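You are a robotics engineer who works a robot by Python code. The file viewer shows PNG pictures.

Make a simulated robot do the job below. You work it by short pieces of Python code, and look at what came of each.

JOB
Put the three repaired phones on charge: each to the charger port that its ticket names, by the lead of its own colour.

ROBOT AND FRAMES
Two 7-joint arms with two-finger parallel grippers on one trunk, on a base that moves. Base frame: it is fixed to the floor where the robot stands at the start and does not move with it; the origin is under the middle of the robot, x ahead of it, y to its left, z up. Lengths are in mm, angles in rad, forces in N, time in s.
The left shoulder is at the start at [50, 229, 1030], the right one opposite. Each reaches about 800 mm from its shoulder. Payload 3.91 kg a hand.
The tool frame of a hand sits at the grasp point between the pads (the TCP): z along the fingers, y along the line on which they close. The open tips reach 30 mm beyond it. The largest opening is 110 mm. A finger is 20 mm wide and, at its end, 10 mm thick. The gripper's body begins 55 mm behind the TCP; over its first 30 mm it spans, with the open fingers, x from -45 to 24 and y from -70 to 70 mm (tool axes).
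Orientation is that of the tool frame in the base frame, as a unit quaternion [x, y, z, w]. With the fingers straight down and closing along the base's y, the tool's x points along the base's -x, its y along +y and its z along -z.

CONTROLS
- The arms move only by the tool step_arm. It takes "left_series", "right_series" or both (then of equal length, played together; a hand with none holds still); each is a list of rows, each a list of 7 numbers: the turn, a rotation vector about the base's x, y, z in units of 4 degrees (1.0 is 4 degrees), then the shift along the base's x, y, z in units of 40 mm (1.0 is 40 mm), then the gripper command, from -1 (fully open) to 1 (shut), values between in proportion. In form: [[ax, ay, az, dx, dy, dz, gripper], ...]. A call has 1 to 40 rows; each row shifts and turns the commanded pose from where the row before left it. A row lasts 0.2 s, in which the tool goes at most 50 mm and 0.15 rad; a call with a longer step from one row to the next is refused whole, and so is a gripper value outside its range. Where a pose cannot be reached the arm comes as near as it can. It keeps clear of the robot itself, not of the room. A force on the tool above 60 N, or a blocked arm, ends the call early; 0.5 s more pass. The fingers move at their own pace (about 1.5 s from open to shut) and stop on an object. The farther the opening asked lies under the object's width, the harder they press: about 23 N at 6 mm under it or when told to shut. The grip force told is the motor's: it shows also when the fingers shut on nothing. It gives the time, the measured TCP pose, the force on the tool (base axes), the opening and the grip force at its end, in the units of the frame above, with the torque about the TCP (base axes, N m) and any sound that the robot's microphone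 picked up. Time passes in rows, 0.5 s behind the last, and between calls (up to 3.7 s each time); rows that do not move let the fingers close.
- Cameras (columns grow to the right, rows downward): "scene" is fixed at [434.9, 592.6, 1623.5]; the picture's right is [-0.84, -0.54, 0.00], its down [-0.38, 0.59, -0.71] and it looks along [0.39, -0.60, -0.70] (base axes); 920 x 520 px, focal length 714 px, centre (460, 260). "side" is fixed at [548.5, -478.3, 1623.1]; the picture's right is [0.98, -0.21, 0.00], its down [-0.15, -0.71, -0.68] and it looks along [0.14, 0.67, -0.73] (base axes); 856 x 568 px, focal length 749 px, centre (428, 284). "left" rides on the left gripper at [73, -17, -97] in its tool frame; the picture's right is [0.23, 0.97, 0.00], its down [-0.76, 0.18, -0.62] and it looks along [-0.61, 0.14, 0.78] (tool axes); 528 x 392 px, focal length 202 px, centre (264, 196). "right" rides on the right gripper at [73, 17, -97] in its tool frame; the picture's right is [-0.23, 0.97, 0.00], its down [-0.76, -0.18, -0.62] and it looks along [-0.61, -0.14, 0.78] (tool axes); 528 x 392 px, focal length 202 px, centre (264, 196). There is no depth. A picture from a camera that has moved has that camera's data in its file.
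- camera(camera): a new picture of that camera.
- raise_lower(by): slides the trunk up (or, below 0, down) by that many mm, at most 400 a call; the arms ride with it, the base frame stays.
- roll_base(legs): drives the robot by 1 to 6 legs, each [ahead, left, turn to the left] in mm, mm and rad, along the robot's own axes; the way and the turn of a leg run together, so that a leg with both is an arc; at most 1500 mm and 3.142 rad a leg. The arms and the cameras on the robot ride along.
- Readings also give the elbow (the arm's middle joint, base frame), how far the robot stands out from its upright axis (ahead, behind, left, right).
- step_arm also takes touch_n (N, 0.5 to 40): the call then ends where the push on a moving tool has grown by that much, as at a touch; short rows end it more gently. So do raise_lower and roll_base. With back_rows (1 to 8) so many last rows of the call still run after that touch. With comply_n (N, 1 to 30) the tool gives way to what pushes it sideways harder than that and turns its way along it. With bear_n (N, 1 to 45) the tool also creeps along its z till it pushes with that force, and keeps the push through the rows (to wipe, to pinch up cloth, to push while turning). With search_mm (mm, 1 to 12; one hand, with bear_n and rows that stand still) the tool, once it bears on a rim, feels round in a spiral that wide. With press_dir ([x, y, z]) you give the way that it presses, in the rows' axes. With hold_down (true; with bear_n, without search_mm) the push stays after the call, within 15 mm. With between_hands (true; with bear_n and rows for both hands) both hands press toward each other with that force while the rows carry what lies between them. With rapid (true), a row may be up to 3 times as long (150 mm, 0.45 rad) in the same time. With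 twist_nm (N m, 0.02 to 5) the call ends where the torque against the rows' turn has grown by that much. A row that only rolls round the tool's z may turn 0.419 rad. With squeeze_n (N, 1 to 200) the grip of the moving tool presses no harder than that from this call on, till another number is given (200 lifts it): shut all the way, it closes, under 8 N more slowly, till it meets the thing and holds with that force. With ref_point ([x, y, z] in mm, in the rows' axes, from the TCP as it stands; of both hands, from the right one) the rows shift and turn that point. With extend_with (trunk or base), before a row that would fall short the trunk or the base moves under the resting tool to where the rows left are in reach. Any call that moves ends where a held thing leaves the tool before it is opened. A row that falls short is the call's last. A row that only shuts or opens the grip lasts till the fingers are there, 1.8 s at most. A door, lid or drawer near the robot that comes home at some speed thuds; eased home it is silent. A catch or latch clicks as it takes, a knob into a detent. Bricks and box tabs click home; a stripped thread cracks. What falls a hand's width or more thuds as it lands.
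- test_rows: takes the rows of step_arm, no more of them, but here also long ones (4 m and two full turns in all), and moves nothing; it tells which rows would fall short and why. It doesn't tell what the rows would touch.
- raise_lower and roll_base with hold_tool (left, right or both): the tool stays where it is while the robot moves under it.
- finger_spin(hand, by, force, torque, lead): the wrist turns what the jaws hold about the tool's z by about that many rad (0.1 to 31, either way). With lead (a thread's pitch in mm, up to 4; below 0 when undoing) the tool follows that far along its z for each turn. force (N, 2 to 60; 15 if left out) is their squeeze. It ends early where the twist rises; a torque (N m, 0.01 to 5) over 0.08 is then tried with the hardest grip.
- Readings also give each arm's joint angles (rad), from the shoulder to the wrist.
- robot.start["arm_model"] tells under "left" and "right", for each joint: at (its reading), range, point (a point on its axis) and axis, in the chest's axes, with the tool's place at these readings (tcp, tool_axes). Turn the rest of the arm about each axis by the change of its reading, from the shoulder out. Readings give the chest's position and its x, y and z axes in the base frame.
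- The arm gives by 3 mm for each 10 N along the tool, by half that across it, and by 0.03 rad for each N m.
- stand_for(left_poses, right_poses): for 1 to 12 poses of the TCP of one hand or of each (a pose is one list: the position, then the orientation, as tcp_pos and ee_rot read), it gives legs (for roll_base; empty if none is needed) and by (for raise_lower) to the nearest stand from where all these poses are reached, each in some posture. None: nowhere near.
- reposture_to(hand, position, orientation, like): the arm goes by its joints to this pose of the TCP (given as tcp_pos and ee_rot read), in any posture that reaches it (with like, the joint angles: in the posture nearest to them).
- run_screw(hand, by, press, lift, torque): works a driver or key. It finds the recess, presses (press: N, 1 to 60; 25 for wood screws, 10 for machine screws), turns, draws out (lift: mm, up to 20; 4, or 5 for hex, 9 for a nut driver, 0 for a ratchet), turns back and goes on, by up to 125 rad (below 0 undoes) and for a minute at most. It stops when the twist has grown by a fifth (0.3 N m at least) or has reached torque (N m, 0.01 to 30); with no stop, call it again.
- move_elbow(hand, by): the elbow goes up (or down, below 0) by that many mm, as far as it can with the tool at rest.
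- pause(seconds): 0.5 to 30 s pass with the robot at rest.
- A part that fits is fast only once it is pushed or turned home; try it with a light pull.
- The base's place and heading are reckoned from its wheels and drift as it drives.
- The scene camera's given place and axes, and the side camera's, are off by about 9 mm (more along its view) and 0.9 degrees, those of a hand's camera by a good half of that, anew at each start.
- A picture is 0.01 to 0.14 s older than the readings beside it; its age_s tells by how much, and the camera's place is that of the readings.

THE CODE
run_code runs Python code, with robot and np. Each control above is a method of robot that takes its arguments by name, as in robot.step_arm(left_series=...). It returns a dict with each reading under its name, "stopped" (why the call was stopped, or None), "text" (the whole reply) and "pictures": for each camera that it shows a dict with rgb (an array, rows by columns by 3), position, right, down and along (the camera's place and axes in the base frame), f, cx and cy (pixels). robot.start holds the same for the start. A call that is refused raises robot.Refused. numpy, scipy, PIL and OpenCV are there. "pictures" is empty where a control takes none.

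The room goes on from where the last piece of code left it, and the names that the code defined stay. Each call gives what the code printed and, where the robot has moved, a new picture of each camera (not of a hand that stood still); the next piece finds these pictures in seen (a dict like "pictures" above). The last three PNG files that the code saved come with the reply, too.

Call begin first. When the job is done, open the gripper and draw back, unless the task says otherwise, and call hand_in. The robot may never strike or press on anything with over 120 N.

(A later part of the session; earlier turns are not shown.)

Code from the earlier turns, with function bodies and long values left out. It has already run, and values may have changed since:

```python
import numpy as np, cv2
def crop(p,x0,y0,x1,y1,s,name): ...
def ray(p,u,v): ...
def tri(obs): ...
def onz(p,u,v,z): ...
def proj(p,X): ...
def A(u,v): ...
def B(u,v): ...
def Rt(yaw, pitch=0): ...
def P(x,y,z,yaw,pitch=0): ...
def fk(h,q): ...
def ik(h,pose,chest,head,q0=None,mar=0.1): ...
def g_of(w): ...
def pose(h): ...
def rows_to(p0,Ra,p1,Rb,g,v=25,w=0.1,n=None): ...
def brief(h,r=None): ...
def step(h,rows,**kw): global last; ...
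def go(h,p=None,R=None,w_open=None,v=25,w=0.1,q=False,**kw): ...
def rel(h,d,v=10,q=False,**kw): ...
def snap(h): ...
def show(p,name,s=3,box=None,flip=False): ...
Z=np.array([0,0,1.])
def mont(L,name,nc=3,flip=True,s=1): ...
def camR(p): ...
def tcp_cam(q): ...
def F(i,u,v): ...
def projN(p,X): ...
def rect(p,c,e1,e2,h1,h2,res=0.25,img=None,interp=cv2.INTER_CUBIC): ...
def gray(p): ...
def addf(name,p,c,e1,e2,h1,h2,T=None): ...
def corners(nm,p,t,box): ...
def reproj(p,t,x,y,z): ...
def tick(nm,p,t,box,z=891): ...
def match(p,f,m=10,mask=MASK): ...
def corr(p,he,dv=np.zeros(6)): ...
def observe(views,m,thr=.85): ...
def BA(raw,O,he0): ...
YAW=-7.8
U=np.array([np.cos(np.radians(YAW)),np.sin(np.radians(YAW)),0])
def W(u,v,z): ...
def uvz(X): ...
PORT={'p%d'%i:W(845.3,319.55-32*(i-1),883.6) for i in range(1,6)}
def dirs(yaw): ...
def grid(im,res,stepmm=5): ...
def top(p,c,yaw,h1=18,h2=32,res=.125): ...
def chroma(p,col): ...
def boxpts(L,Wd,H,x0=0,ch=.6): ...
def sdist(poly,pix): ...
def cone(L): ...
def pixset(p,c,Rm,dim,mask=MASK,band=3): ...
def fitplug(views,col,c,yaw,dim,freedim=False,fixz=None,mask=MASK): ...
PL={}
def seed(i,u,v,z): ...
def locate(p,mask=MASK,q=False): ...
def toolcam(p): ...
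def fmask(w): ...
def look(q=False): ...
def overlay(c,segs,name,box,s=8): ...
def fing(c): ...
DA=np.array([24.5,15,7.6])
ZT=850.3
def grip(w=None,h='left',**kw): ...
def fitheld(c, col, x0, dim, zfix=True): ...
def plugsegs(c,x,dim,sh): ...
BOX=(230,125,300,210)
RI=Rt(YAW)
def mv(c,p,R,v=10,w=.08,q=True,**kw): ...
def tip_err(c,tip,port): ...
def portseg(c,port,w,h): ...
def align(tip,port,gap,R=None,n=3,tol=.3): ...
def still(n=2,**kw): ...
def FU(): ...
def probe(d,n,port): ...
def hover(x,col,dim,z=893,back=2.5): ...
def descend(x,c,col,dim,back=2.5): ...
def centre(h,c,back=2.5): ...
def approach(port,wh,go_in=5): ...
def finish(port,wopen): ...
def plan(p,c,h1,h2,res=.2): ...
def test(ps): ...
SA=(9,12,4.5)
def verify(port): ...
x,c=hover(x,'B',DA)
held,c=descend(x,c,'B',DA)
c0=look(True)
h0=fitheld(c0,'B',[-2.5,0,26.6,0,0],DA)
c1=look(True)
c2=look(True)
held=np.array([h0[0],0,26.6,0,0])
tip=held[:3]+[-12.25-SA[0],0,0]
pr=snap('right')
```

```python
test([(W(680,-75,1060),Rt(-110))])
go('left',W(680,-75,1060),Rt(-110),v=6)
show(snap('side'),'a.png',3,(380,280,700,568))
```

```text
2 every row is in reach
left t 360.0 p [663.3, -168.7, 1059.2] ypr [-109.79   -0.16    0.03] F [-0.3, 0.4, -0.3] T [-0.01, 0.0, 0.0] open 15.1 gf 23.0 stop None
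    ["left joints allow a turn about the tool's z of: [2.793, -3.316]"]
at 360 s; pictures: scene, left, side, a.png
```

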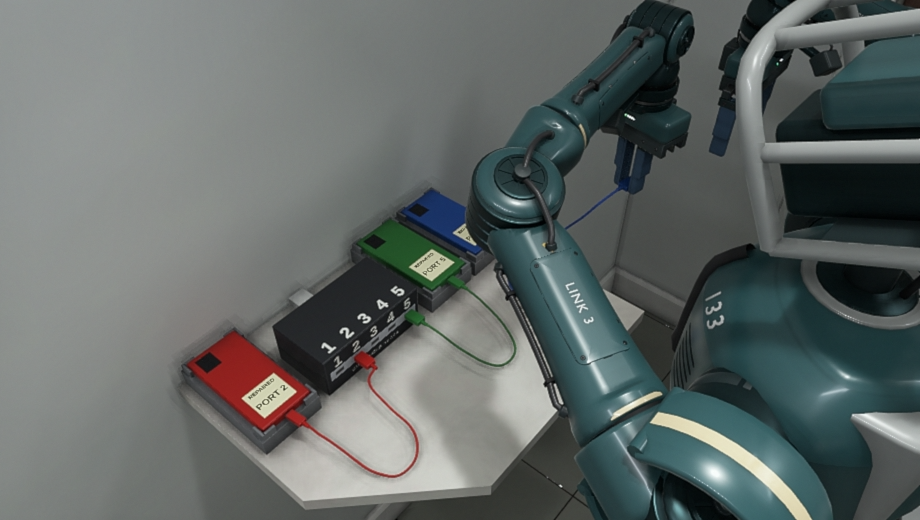

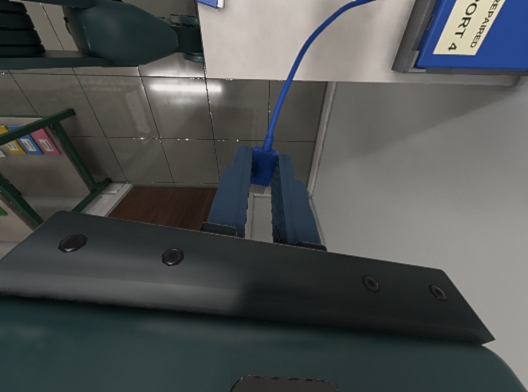

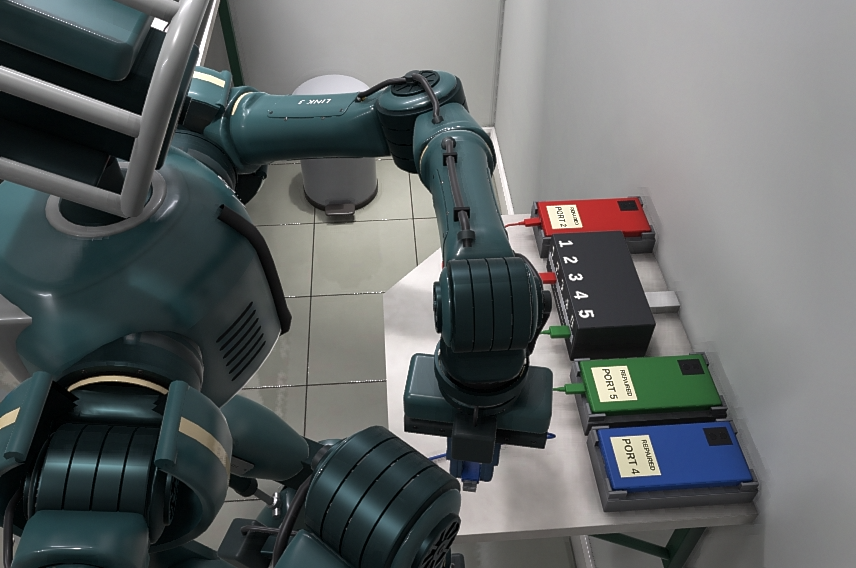

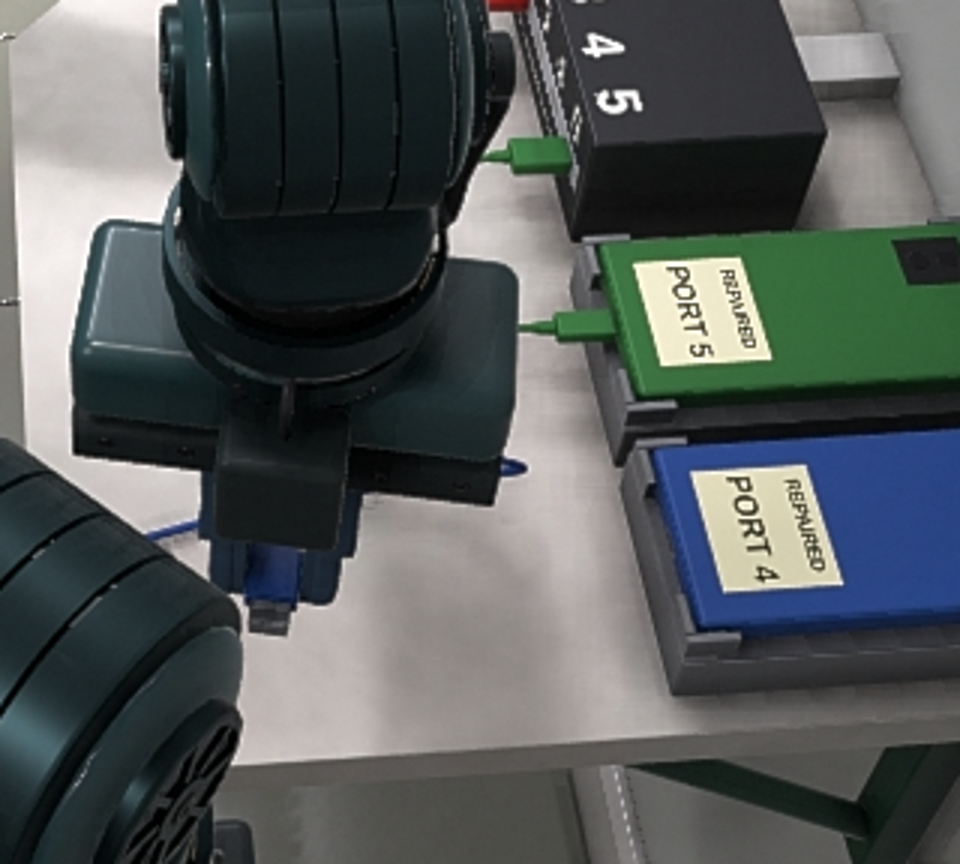

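```python
go('left',W(810,40,1090),Rt(-40),v=8,w=.07,q=True)
pr=snap('right');ps=snap('side');show(ps,'b.png',2,(380,180,780,568))
go('left',W(830,200,1080),Rt(20),v=8,w=.07)
show(snap('side'),'a.png',3,(380,180,780,568))
```

```text
left t 369.6 p [848.6, 86.4, 1080.4] ypr [19.92 -0.09 -0.13] F [1.1, -0.6, 0.0] T [0.0, -0.01, 0.0] open 15.1 gf 23.1 stop None
    ["left joints allow a turn about the tool's z of: [4.538, -1.571]"]
at 370 s; pictures: scene, left, side, b.png, a.png
```

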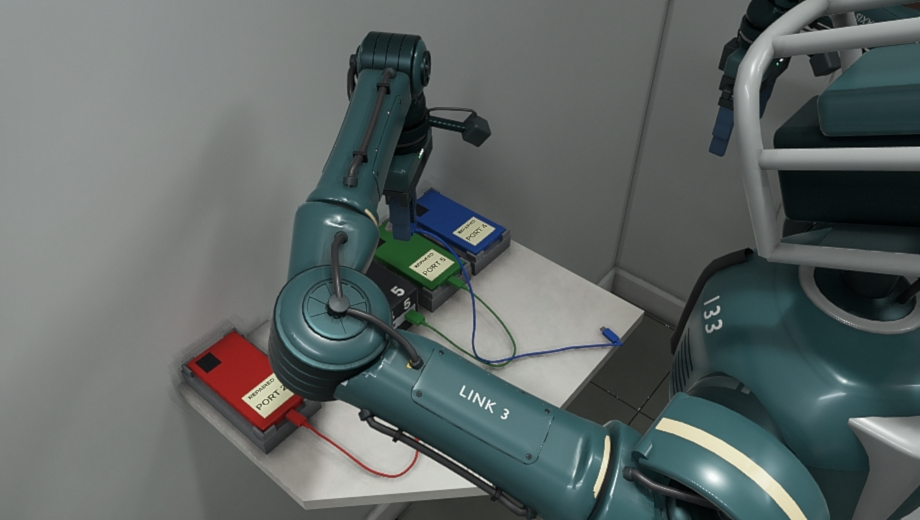

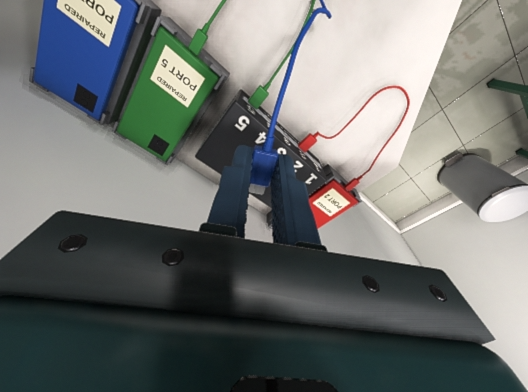

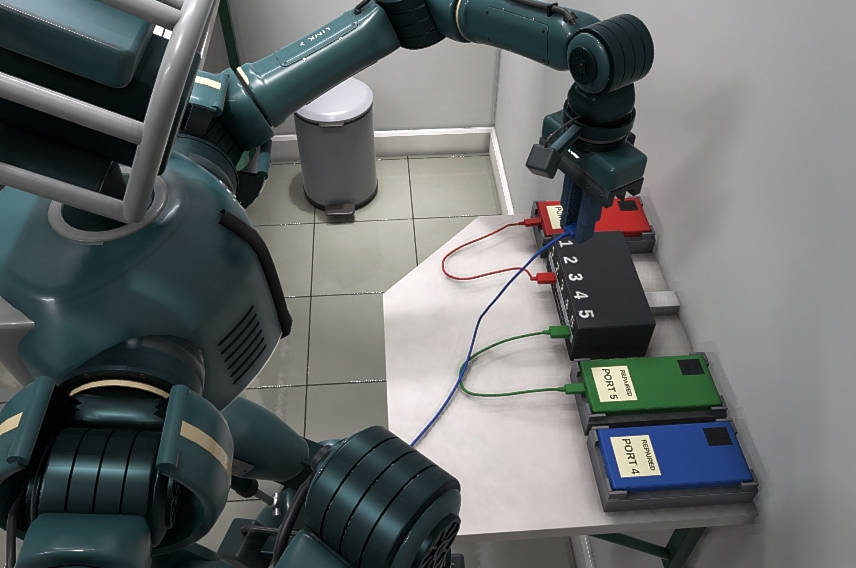

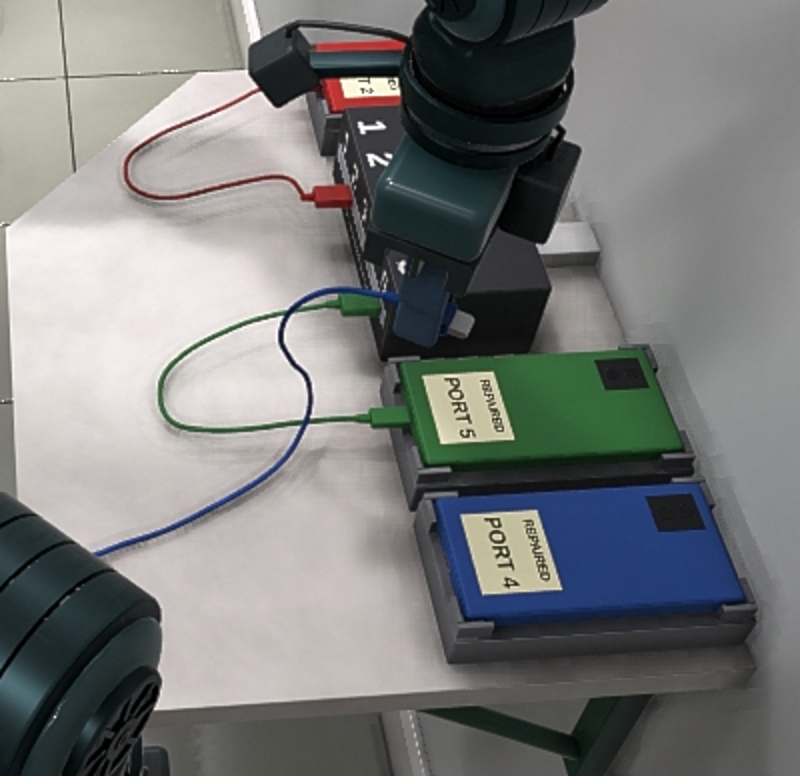

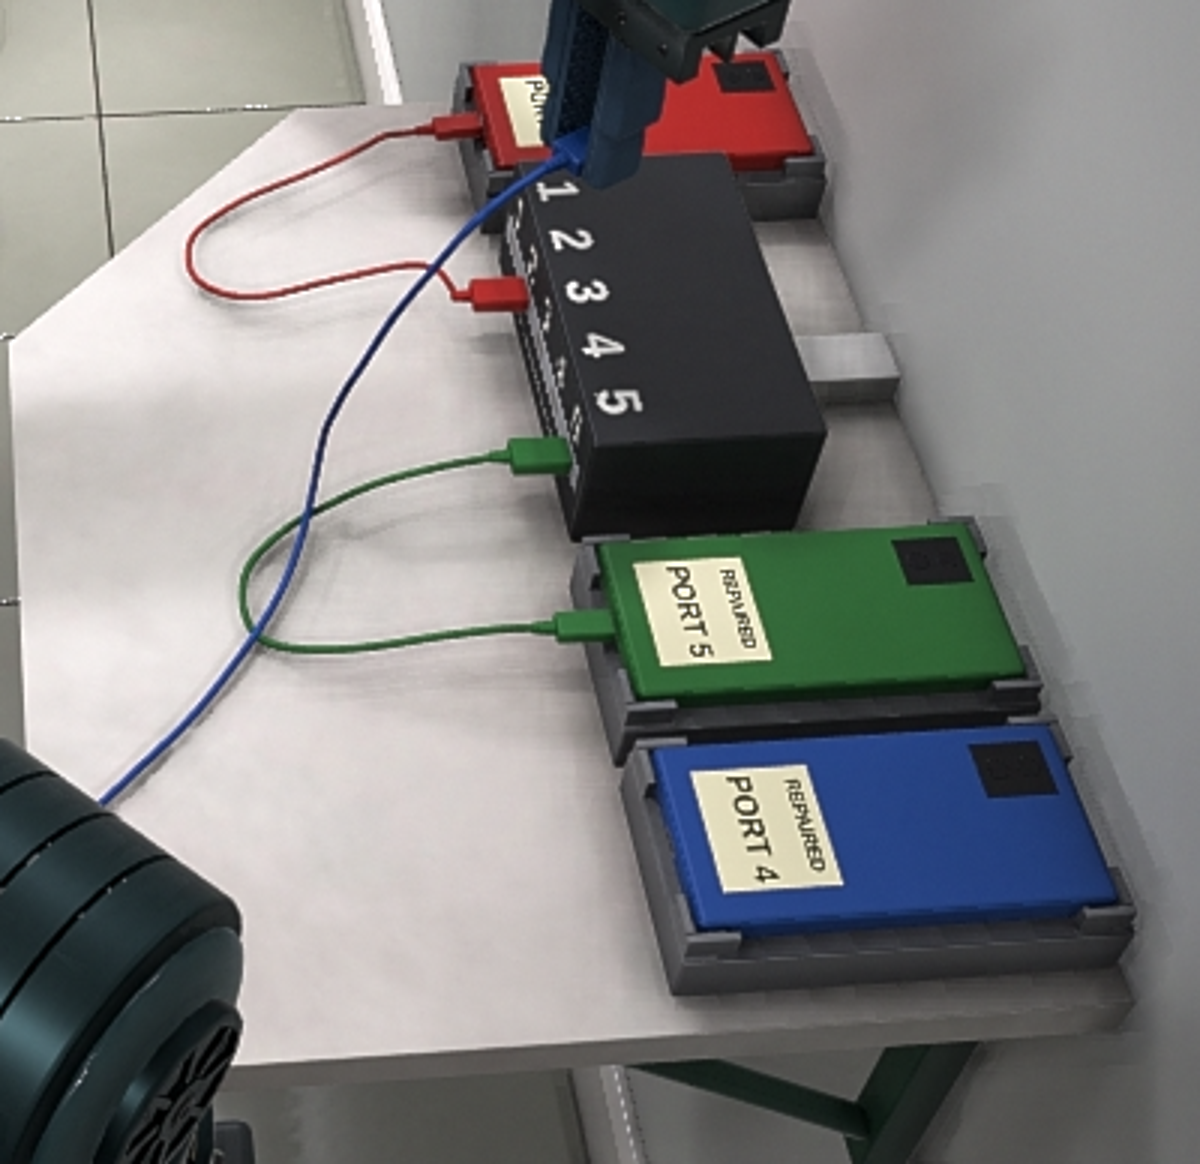

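```python
go('left',W(865,300,1070),Rt(30),v=6,w=.07,q=True)
p1=snap('scene')
go('left',W(880,360,1060),Rt(35),v=5,w=.07)
p2=snap('scene');show(snap('side'),'b.png',2,(380,180,780,568))
mont([p1['rgb'][250:450,440:680],p2['rgb'][250:450,440:680]],'a.png',2,s=3)
```

```text
left t 377.5 p [920.6, 235.7, 1059.9] ypr [34.8   0.18 -0.18] F [0.1, -0.6, -0.8] T [-0.02, 0.0, 0.0] open 15.1 gf 22.7 stop None
    ["left joints allow a turn about the tool's z of: [4.363, -1.571]"]
at 378 s; pictures: scene, left, side, b.png, a.png
```

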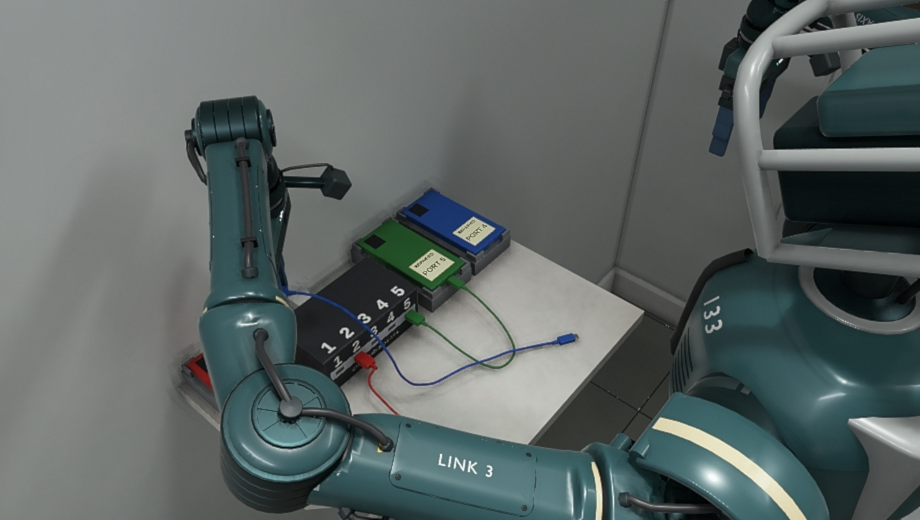

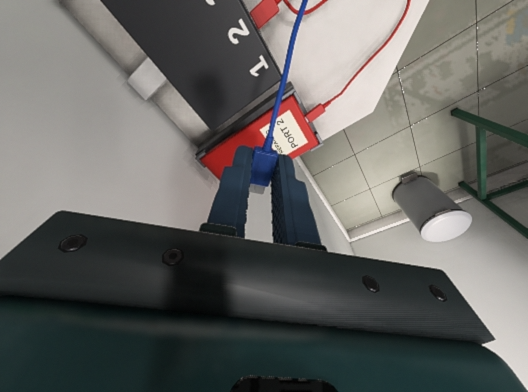

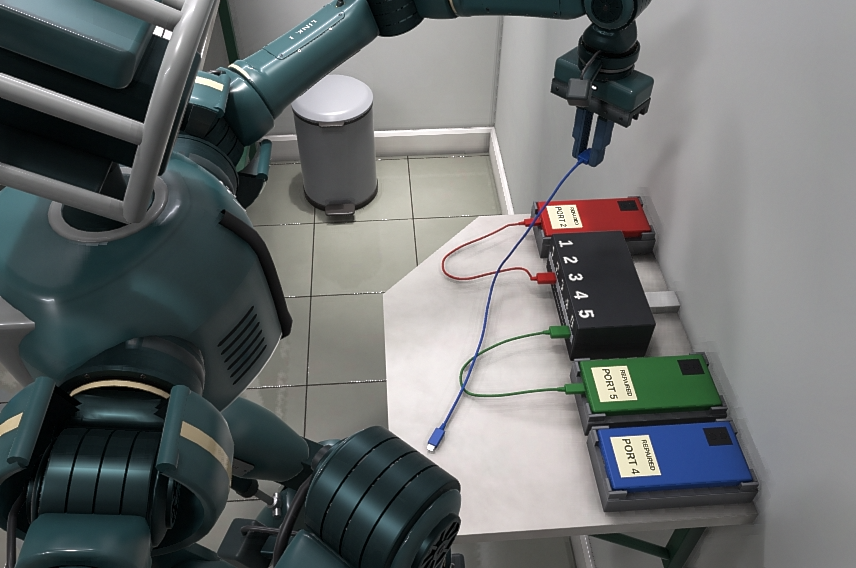

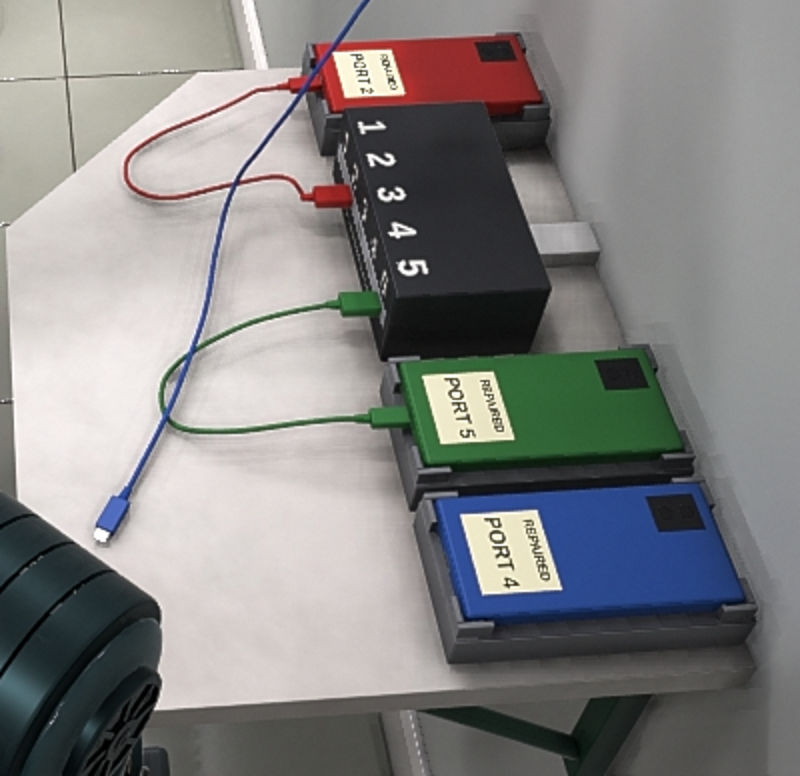

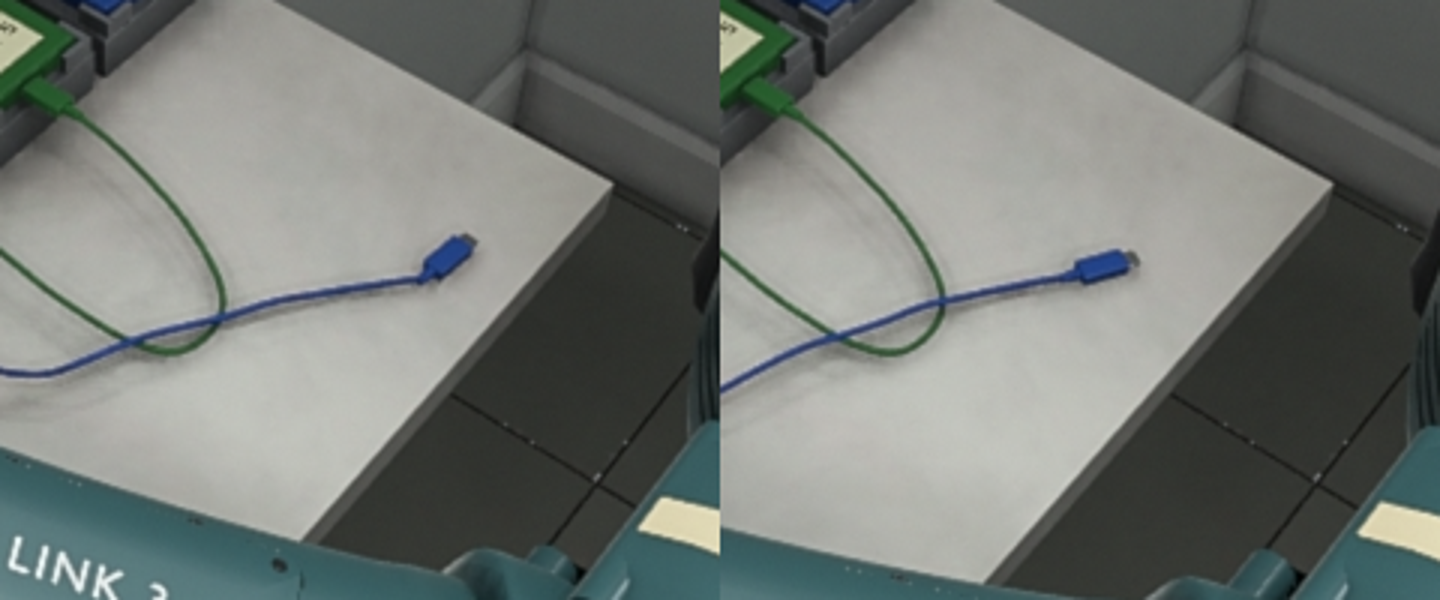

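```python
go('left',W(770,350,1000),Rt(-20),v=6,w=.07,q=True)
p1=snap('side')
go('left',W(770,270,950),Rt(-35),v=6,w=.07,q=True)
p2=snap('side')
go('left',W(795,228,925),RI,v=5,w=.07)
mont([p1['rgb'][200:540,370:640],p2['rgb'][200:540,370:640]],'a.png',2,s=2)
```

```text
left t 388.9 p [819.1, 117.8, 925.0] ypr [-7.91 -0.34  0.02] F [-0.5, 0.5, -0.6] T [-0.04, -0.02, -0.01] open 15.1 gf 22.8 stop None
    ["left joints allow a turn about the tool's z of: [4.189, -1.745]"]
at 389 s; pictures: scene, left, side, a.png
```

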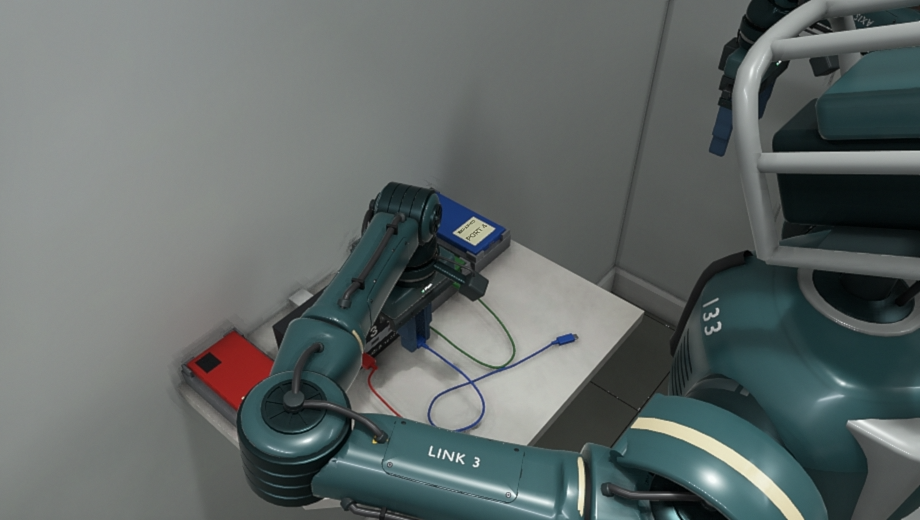

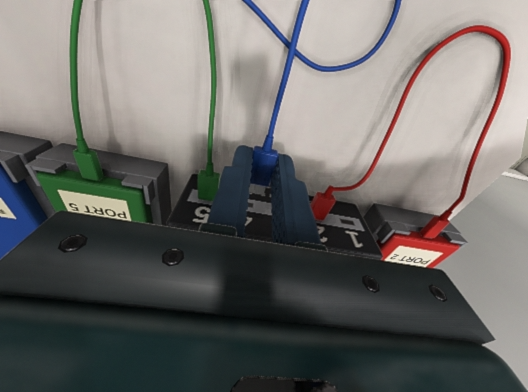

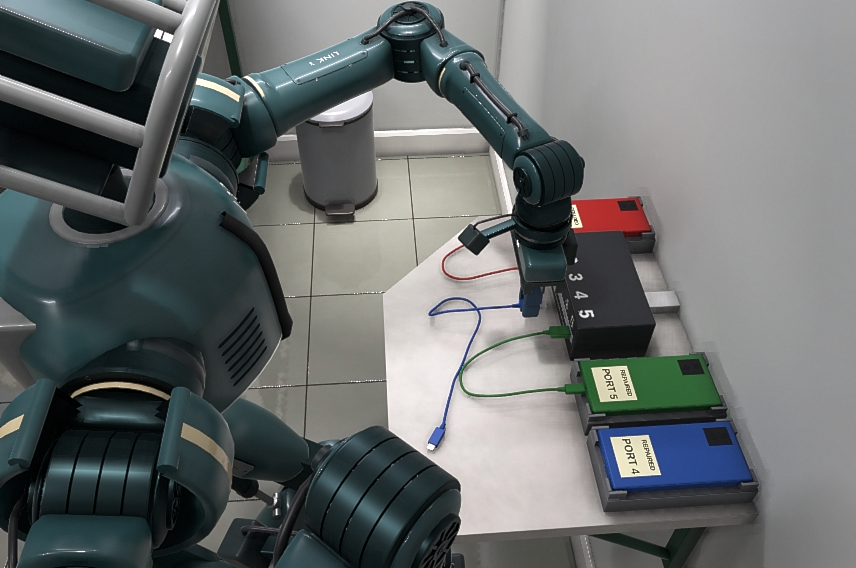

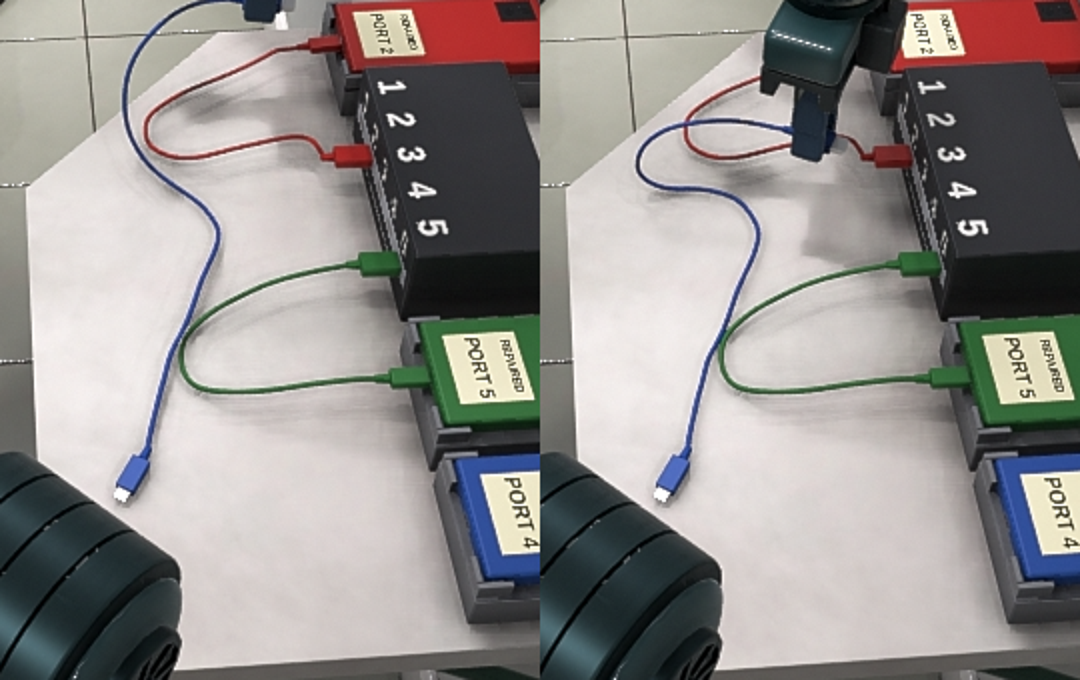

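```python
c=look()
mv(c,PORT['p4']-32*U+1*Z-RI.apply(tip),RI,v=5)
c=align(tip,PORT['p4'],25,n=1)
rel('left',17*U,v=2,touch_n=3,q=True)
c=align(tip,PORT['p4'],8,n=2,tol=.4)
overlay(c,plugsegs(c,held,DA,SA)+portseg(c,PORT['p4'],13.2,5.6),'b.png',(170,110,330,230),6)
c=approach(PORT['p4'],(13.2,5.6),go_in=4.5)
```

```text
loc n 5 rms 0.11 tcp uvz [795.28 227.65 924.08] ypr [-8.09 -0.3  -0.06] read [795.53 227.87 925.  ]
 nf 0 tip-port uvz [-31.87   0.18   1.13] ypr [-7.46  0.06 -0.1 ]
 nf 1 tip-port uvz [-25.1    0.7   -1.53] ypr [-7.85  0.05 -0.09]
 nf 5 tip-port uvz [-8.55 -0.14 -0.06] ypr [-7.91  0.08 -0.14]
 nf 7 tip-port uvz [-1.74 -0.78 -0.79] ypr [-7.87  0.19 -0.1 ]
 nf 6 tip-port uvz [-2.   -0.09 -0.59] ypr [-7.92 -0.04 -0.1 ]
 nf 6 tip-port uvz [-2.68  0.85  0.53] ypr [-7.94  0.03 -0.12]
left t 397.1 p [847.4, 109.2, 911.2] ypr [-7.91 -0.09  0.35] F [-2.8, -0.6, -2.5] T [0.02, 0.14, -0.01] open 15.1 gf 22.9 stop None
    ["left joints allow a turn about the tool's z of: [4.014, -1.92]"]
loc n 7 rms 0.15 tcp uvz [823.46 223.32 910.59] ypr [-7.96  0.13  0.3 ] read [824.74 223.2  911.2 ]
[ 1.25 -0.15  0.34]
at 397 s; pictures: scene, left, side, b.png, a.png
```

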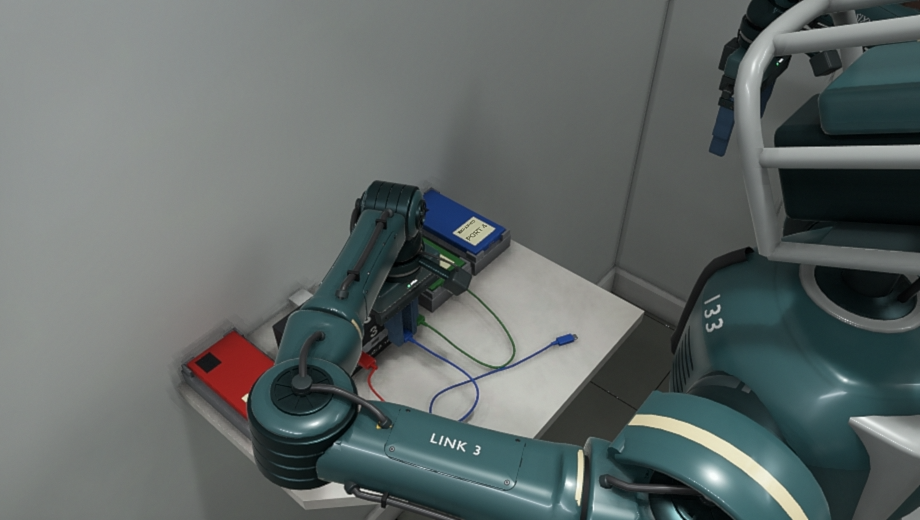

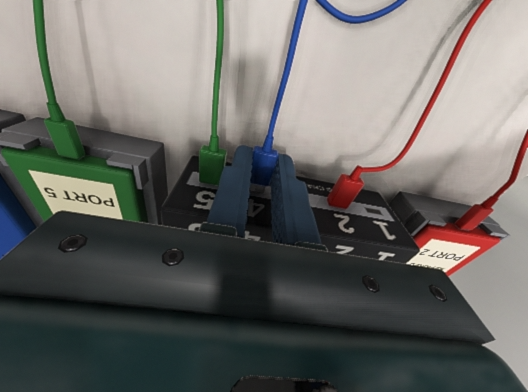

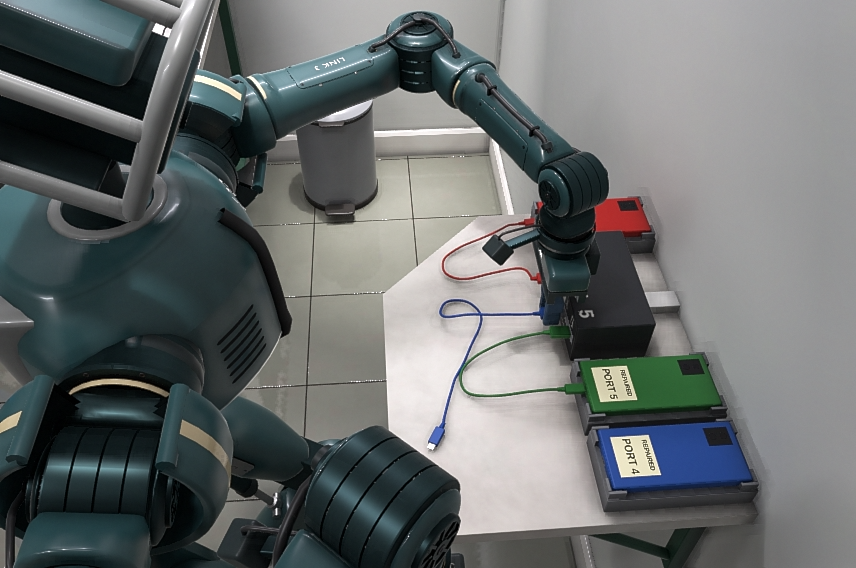

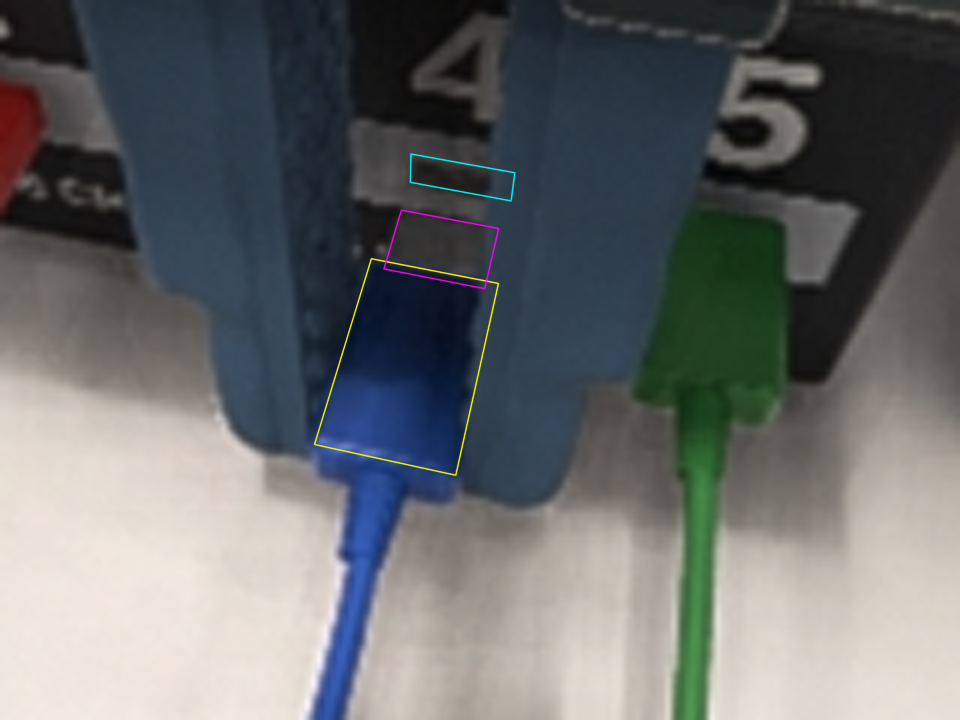

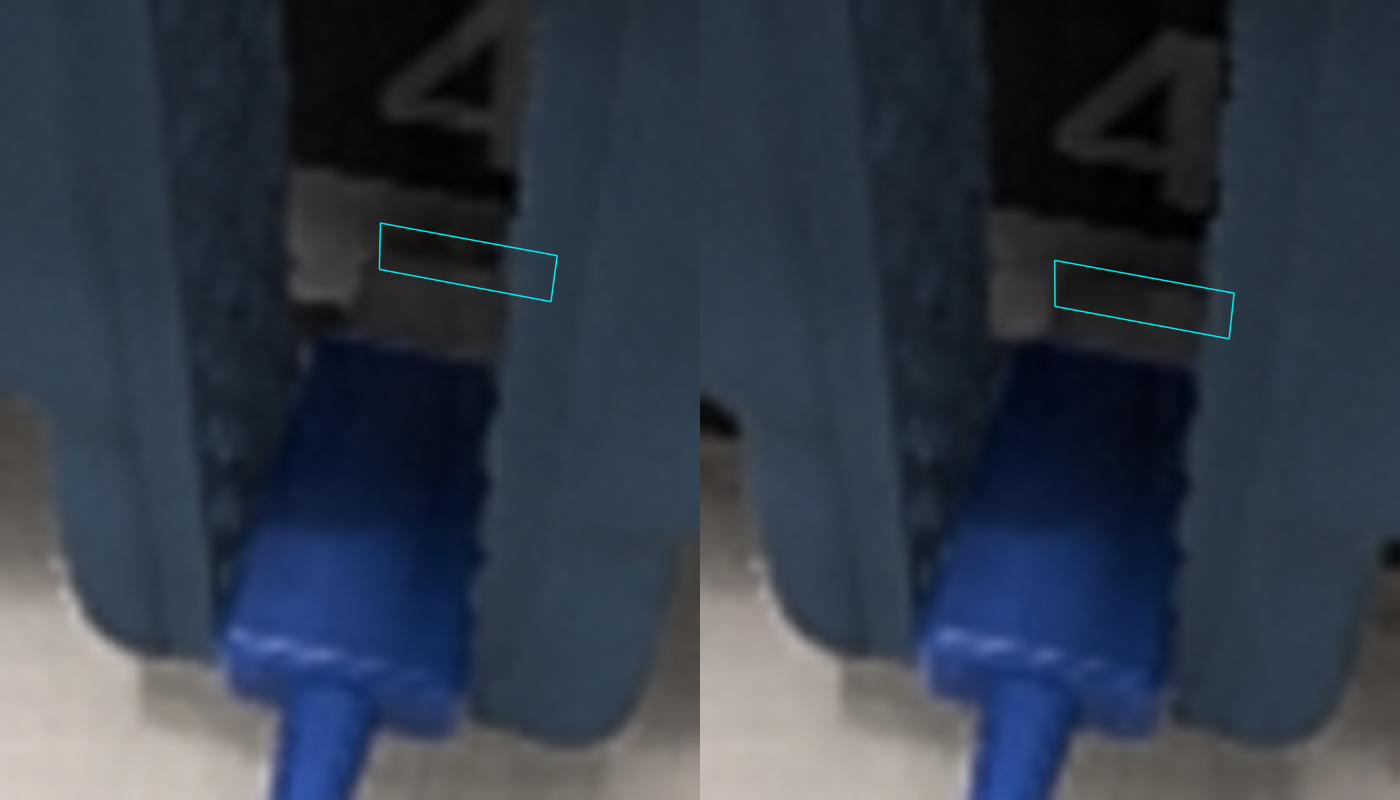

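```python
still(3,bear_n=12,search_mm=2.0,press_dir=U.tolist())
c=look();print(tip_err(c,tip,PORT['p4']))
overlay(c,portseg(c,PORT['p4'],13.2,5.6)+plugsegs(c,held,DA,SA)[:1],'a.png',(190,130,300,220),8);
```

```text
left t 400.5 p [853.8, 108.8, 910.4] ypr [-7.79  2.07  0.09] F [-3.7, 0.4, 1.1] T [0.0, 0.04, -0.01] open 15.1 gf 22.7 stop stopped in row 3 (left hand): it sank and bears again, or is held from two sides; the commanded pose is now the measured one
    ["left joints allow a turn about the tool's z of: [4.014, -1.92]", 'the left tool went since the first touch: [7.1, -0.9, 0.4]', 'heard: snap', 'stopped in row 3 (left hand): it sank and bears again, or is held from two sides; the commanded pose is now the measured one']
loc n 7 rms 0.18 tcp uvz [831.67 223.31 910.96] ypr [-7.85  2.25  0.2 ] read [831.13 223.67 910.4 ]
[ 8.46 -0.16 -0.12]
at 401 s; pictures: scene, left, side, a.png
```

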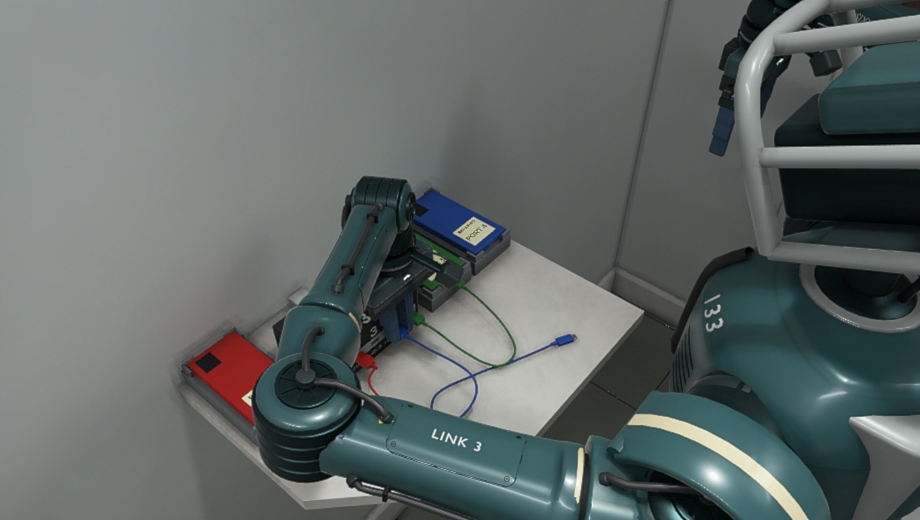

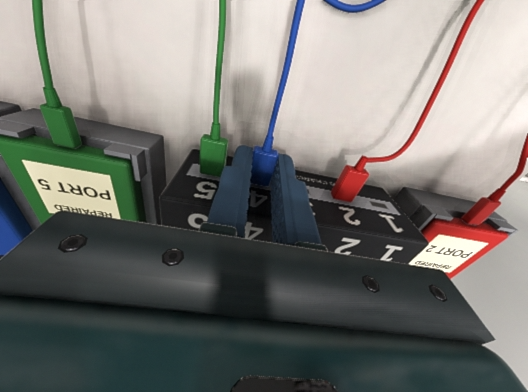

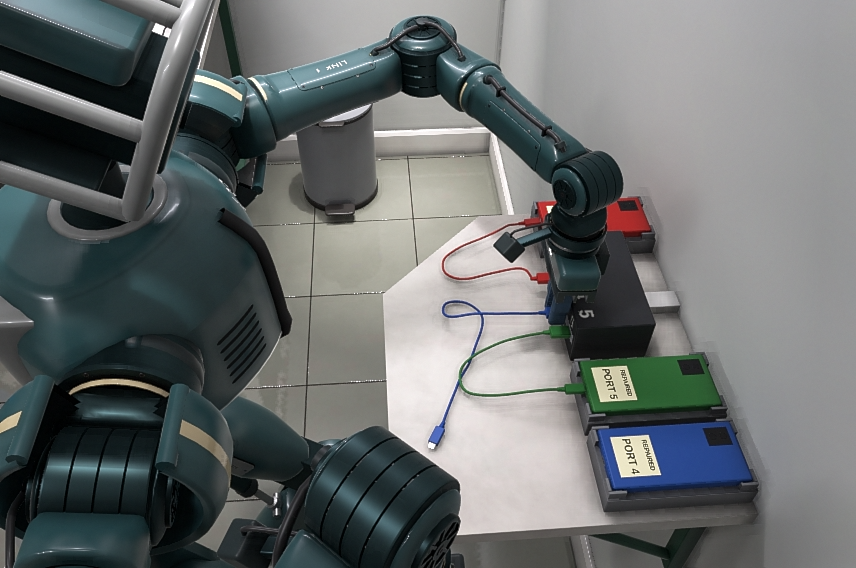

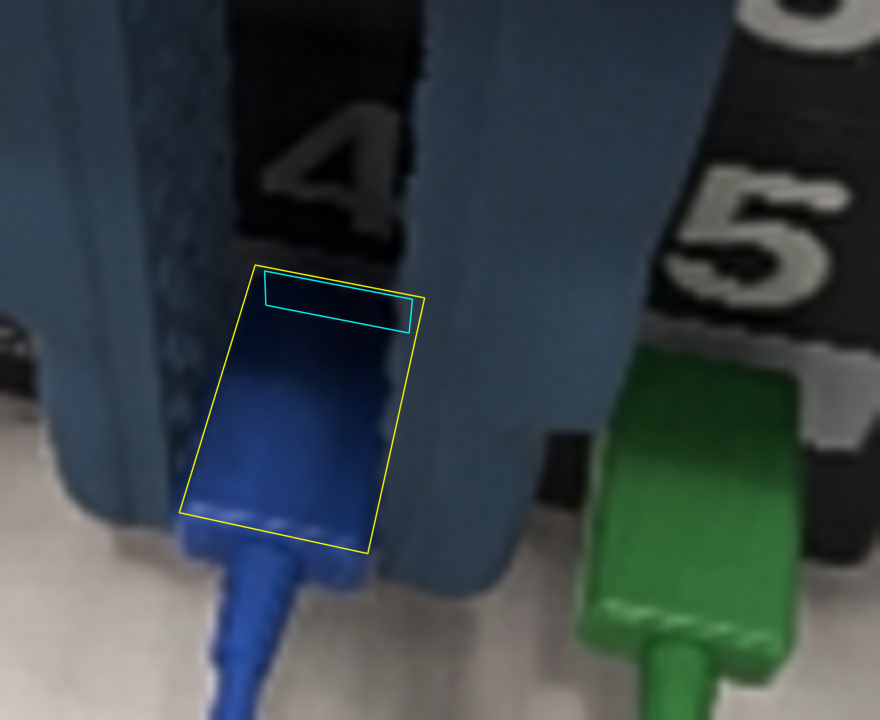

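```python
verify(PORT['p4'])
for i in range(3):
    if FU()[0]<-2.5: probe(-0.7,1,PORT['p4'])
grip(21)
rel('left',15*Z-0.5*U,v=3,touch_n=4,q=True);rel('left',35*Z-6*U,v=8,q=True)
go('left',W(720,130,990),Rt(-70),w_open=26,q=True)
c=look();show(c,'a.png',3,flip=True)
```

```text
d 0.8 F [-4.48  1.    0.  ] tip [ 8.44 -0.21 -0.1 ] [] None
 d 0.8 F [-7.88  1.54  0.2 ] tip [ 8.4 -0.2 -0.1] [] None
 d 0.8 F [-9.77  2.09  0.1 ] tip [ 8.48 -0.19 -0.16] [] None
 d -0.8 F [-7.53  1.19  0.4 ] tip [ 8.46 -0.16 -0.14] [] None
 d -0.8 F [-5.84  2.83  0.  ] tip [ 8.48 -0.2  -0.14] [] None
 d -0.8 F [-4.03 -0.05 -0.1 ] tip [ 8.44 -0.22 -0.1 ] [] None
 d -0.8 F [-0.95  0.27 -0.2 ] tip [ 8.44 -0.17 -0.09] [] None
 d -0.8 F [ 1.69  0.94 -1.1 ] tip [ 8.44 -0.18 -0.08] [] None
 d -0.8 F [ 3.47  0.48 -0.8 ] tip [ 8.42 -0.18 -0.07] [] None
 d 0.9 F [2.83 0.69 1.1 ] tip [ 8.41 -0.22 -0.07] [] None
 d 0.9 F [0.09 0.82 2.1 ] tip [ 8.39 -0.18 -0.09] [] None
 d 0.9 F [-1.97 -0.37  2.7 ] tip [ 8.42 -0.24 -0.14] [] None
 d 0.9 F [-4.89  0.34  2.8 ] tip [ 8.42 -0.17 -0.16] [] None
 d -0.8 F [-2.38  1.19  3.  ] tip [ 8.41 -0.2  -0.14] [] None
left t 414.3 p [853.7, 108.7, 910.4] ypr [-7.68  2.32  0.3 ] F [0.4, 0.4, 0.1] T [0.0, 0.0, 0.0] open 21.0 gf 0.1 stop None
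    ["left joints allow a turn about the tool's z of: [4.014, -1.92]"]
loc n 9 rms 0.08 tcp uvz [720.49 130.88 991.24] ypr [-70.12  -0.07   0.1 ] read [720.61 130.1  992.2 ]
at 420 s; pictures: scene, left, side, a.png
```

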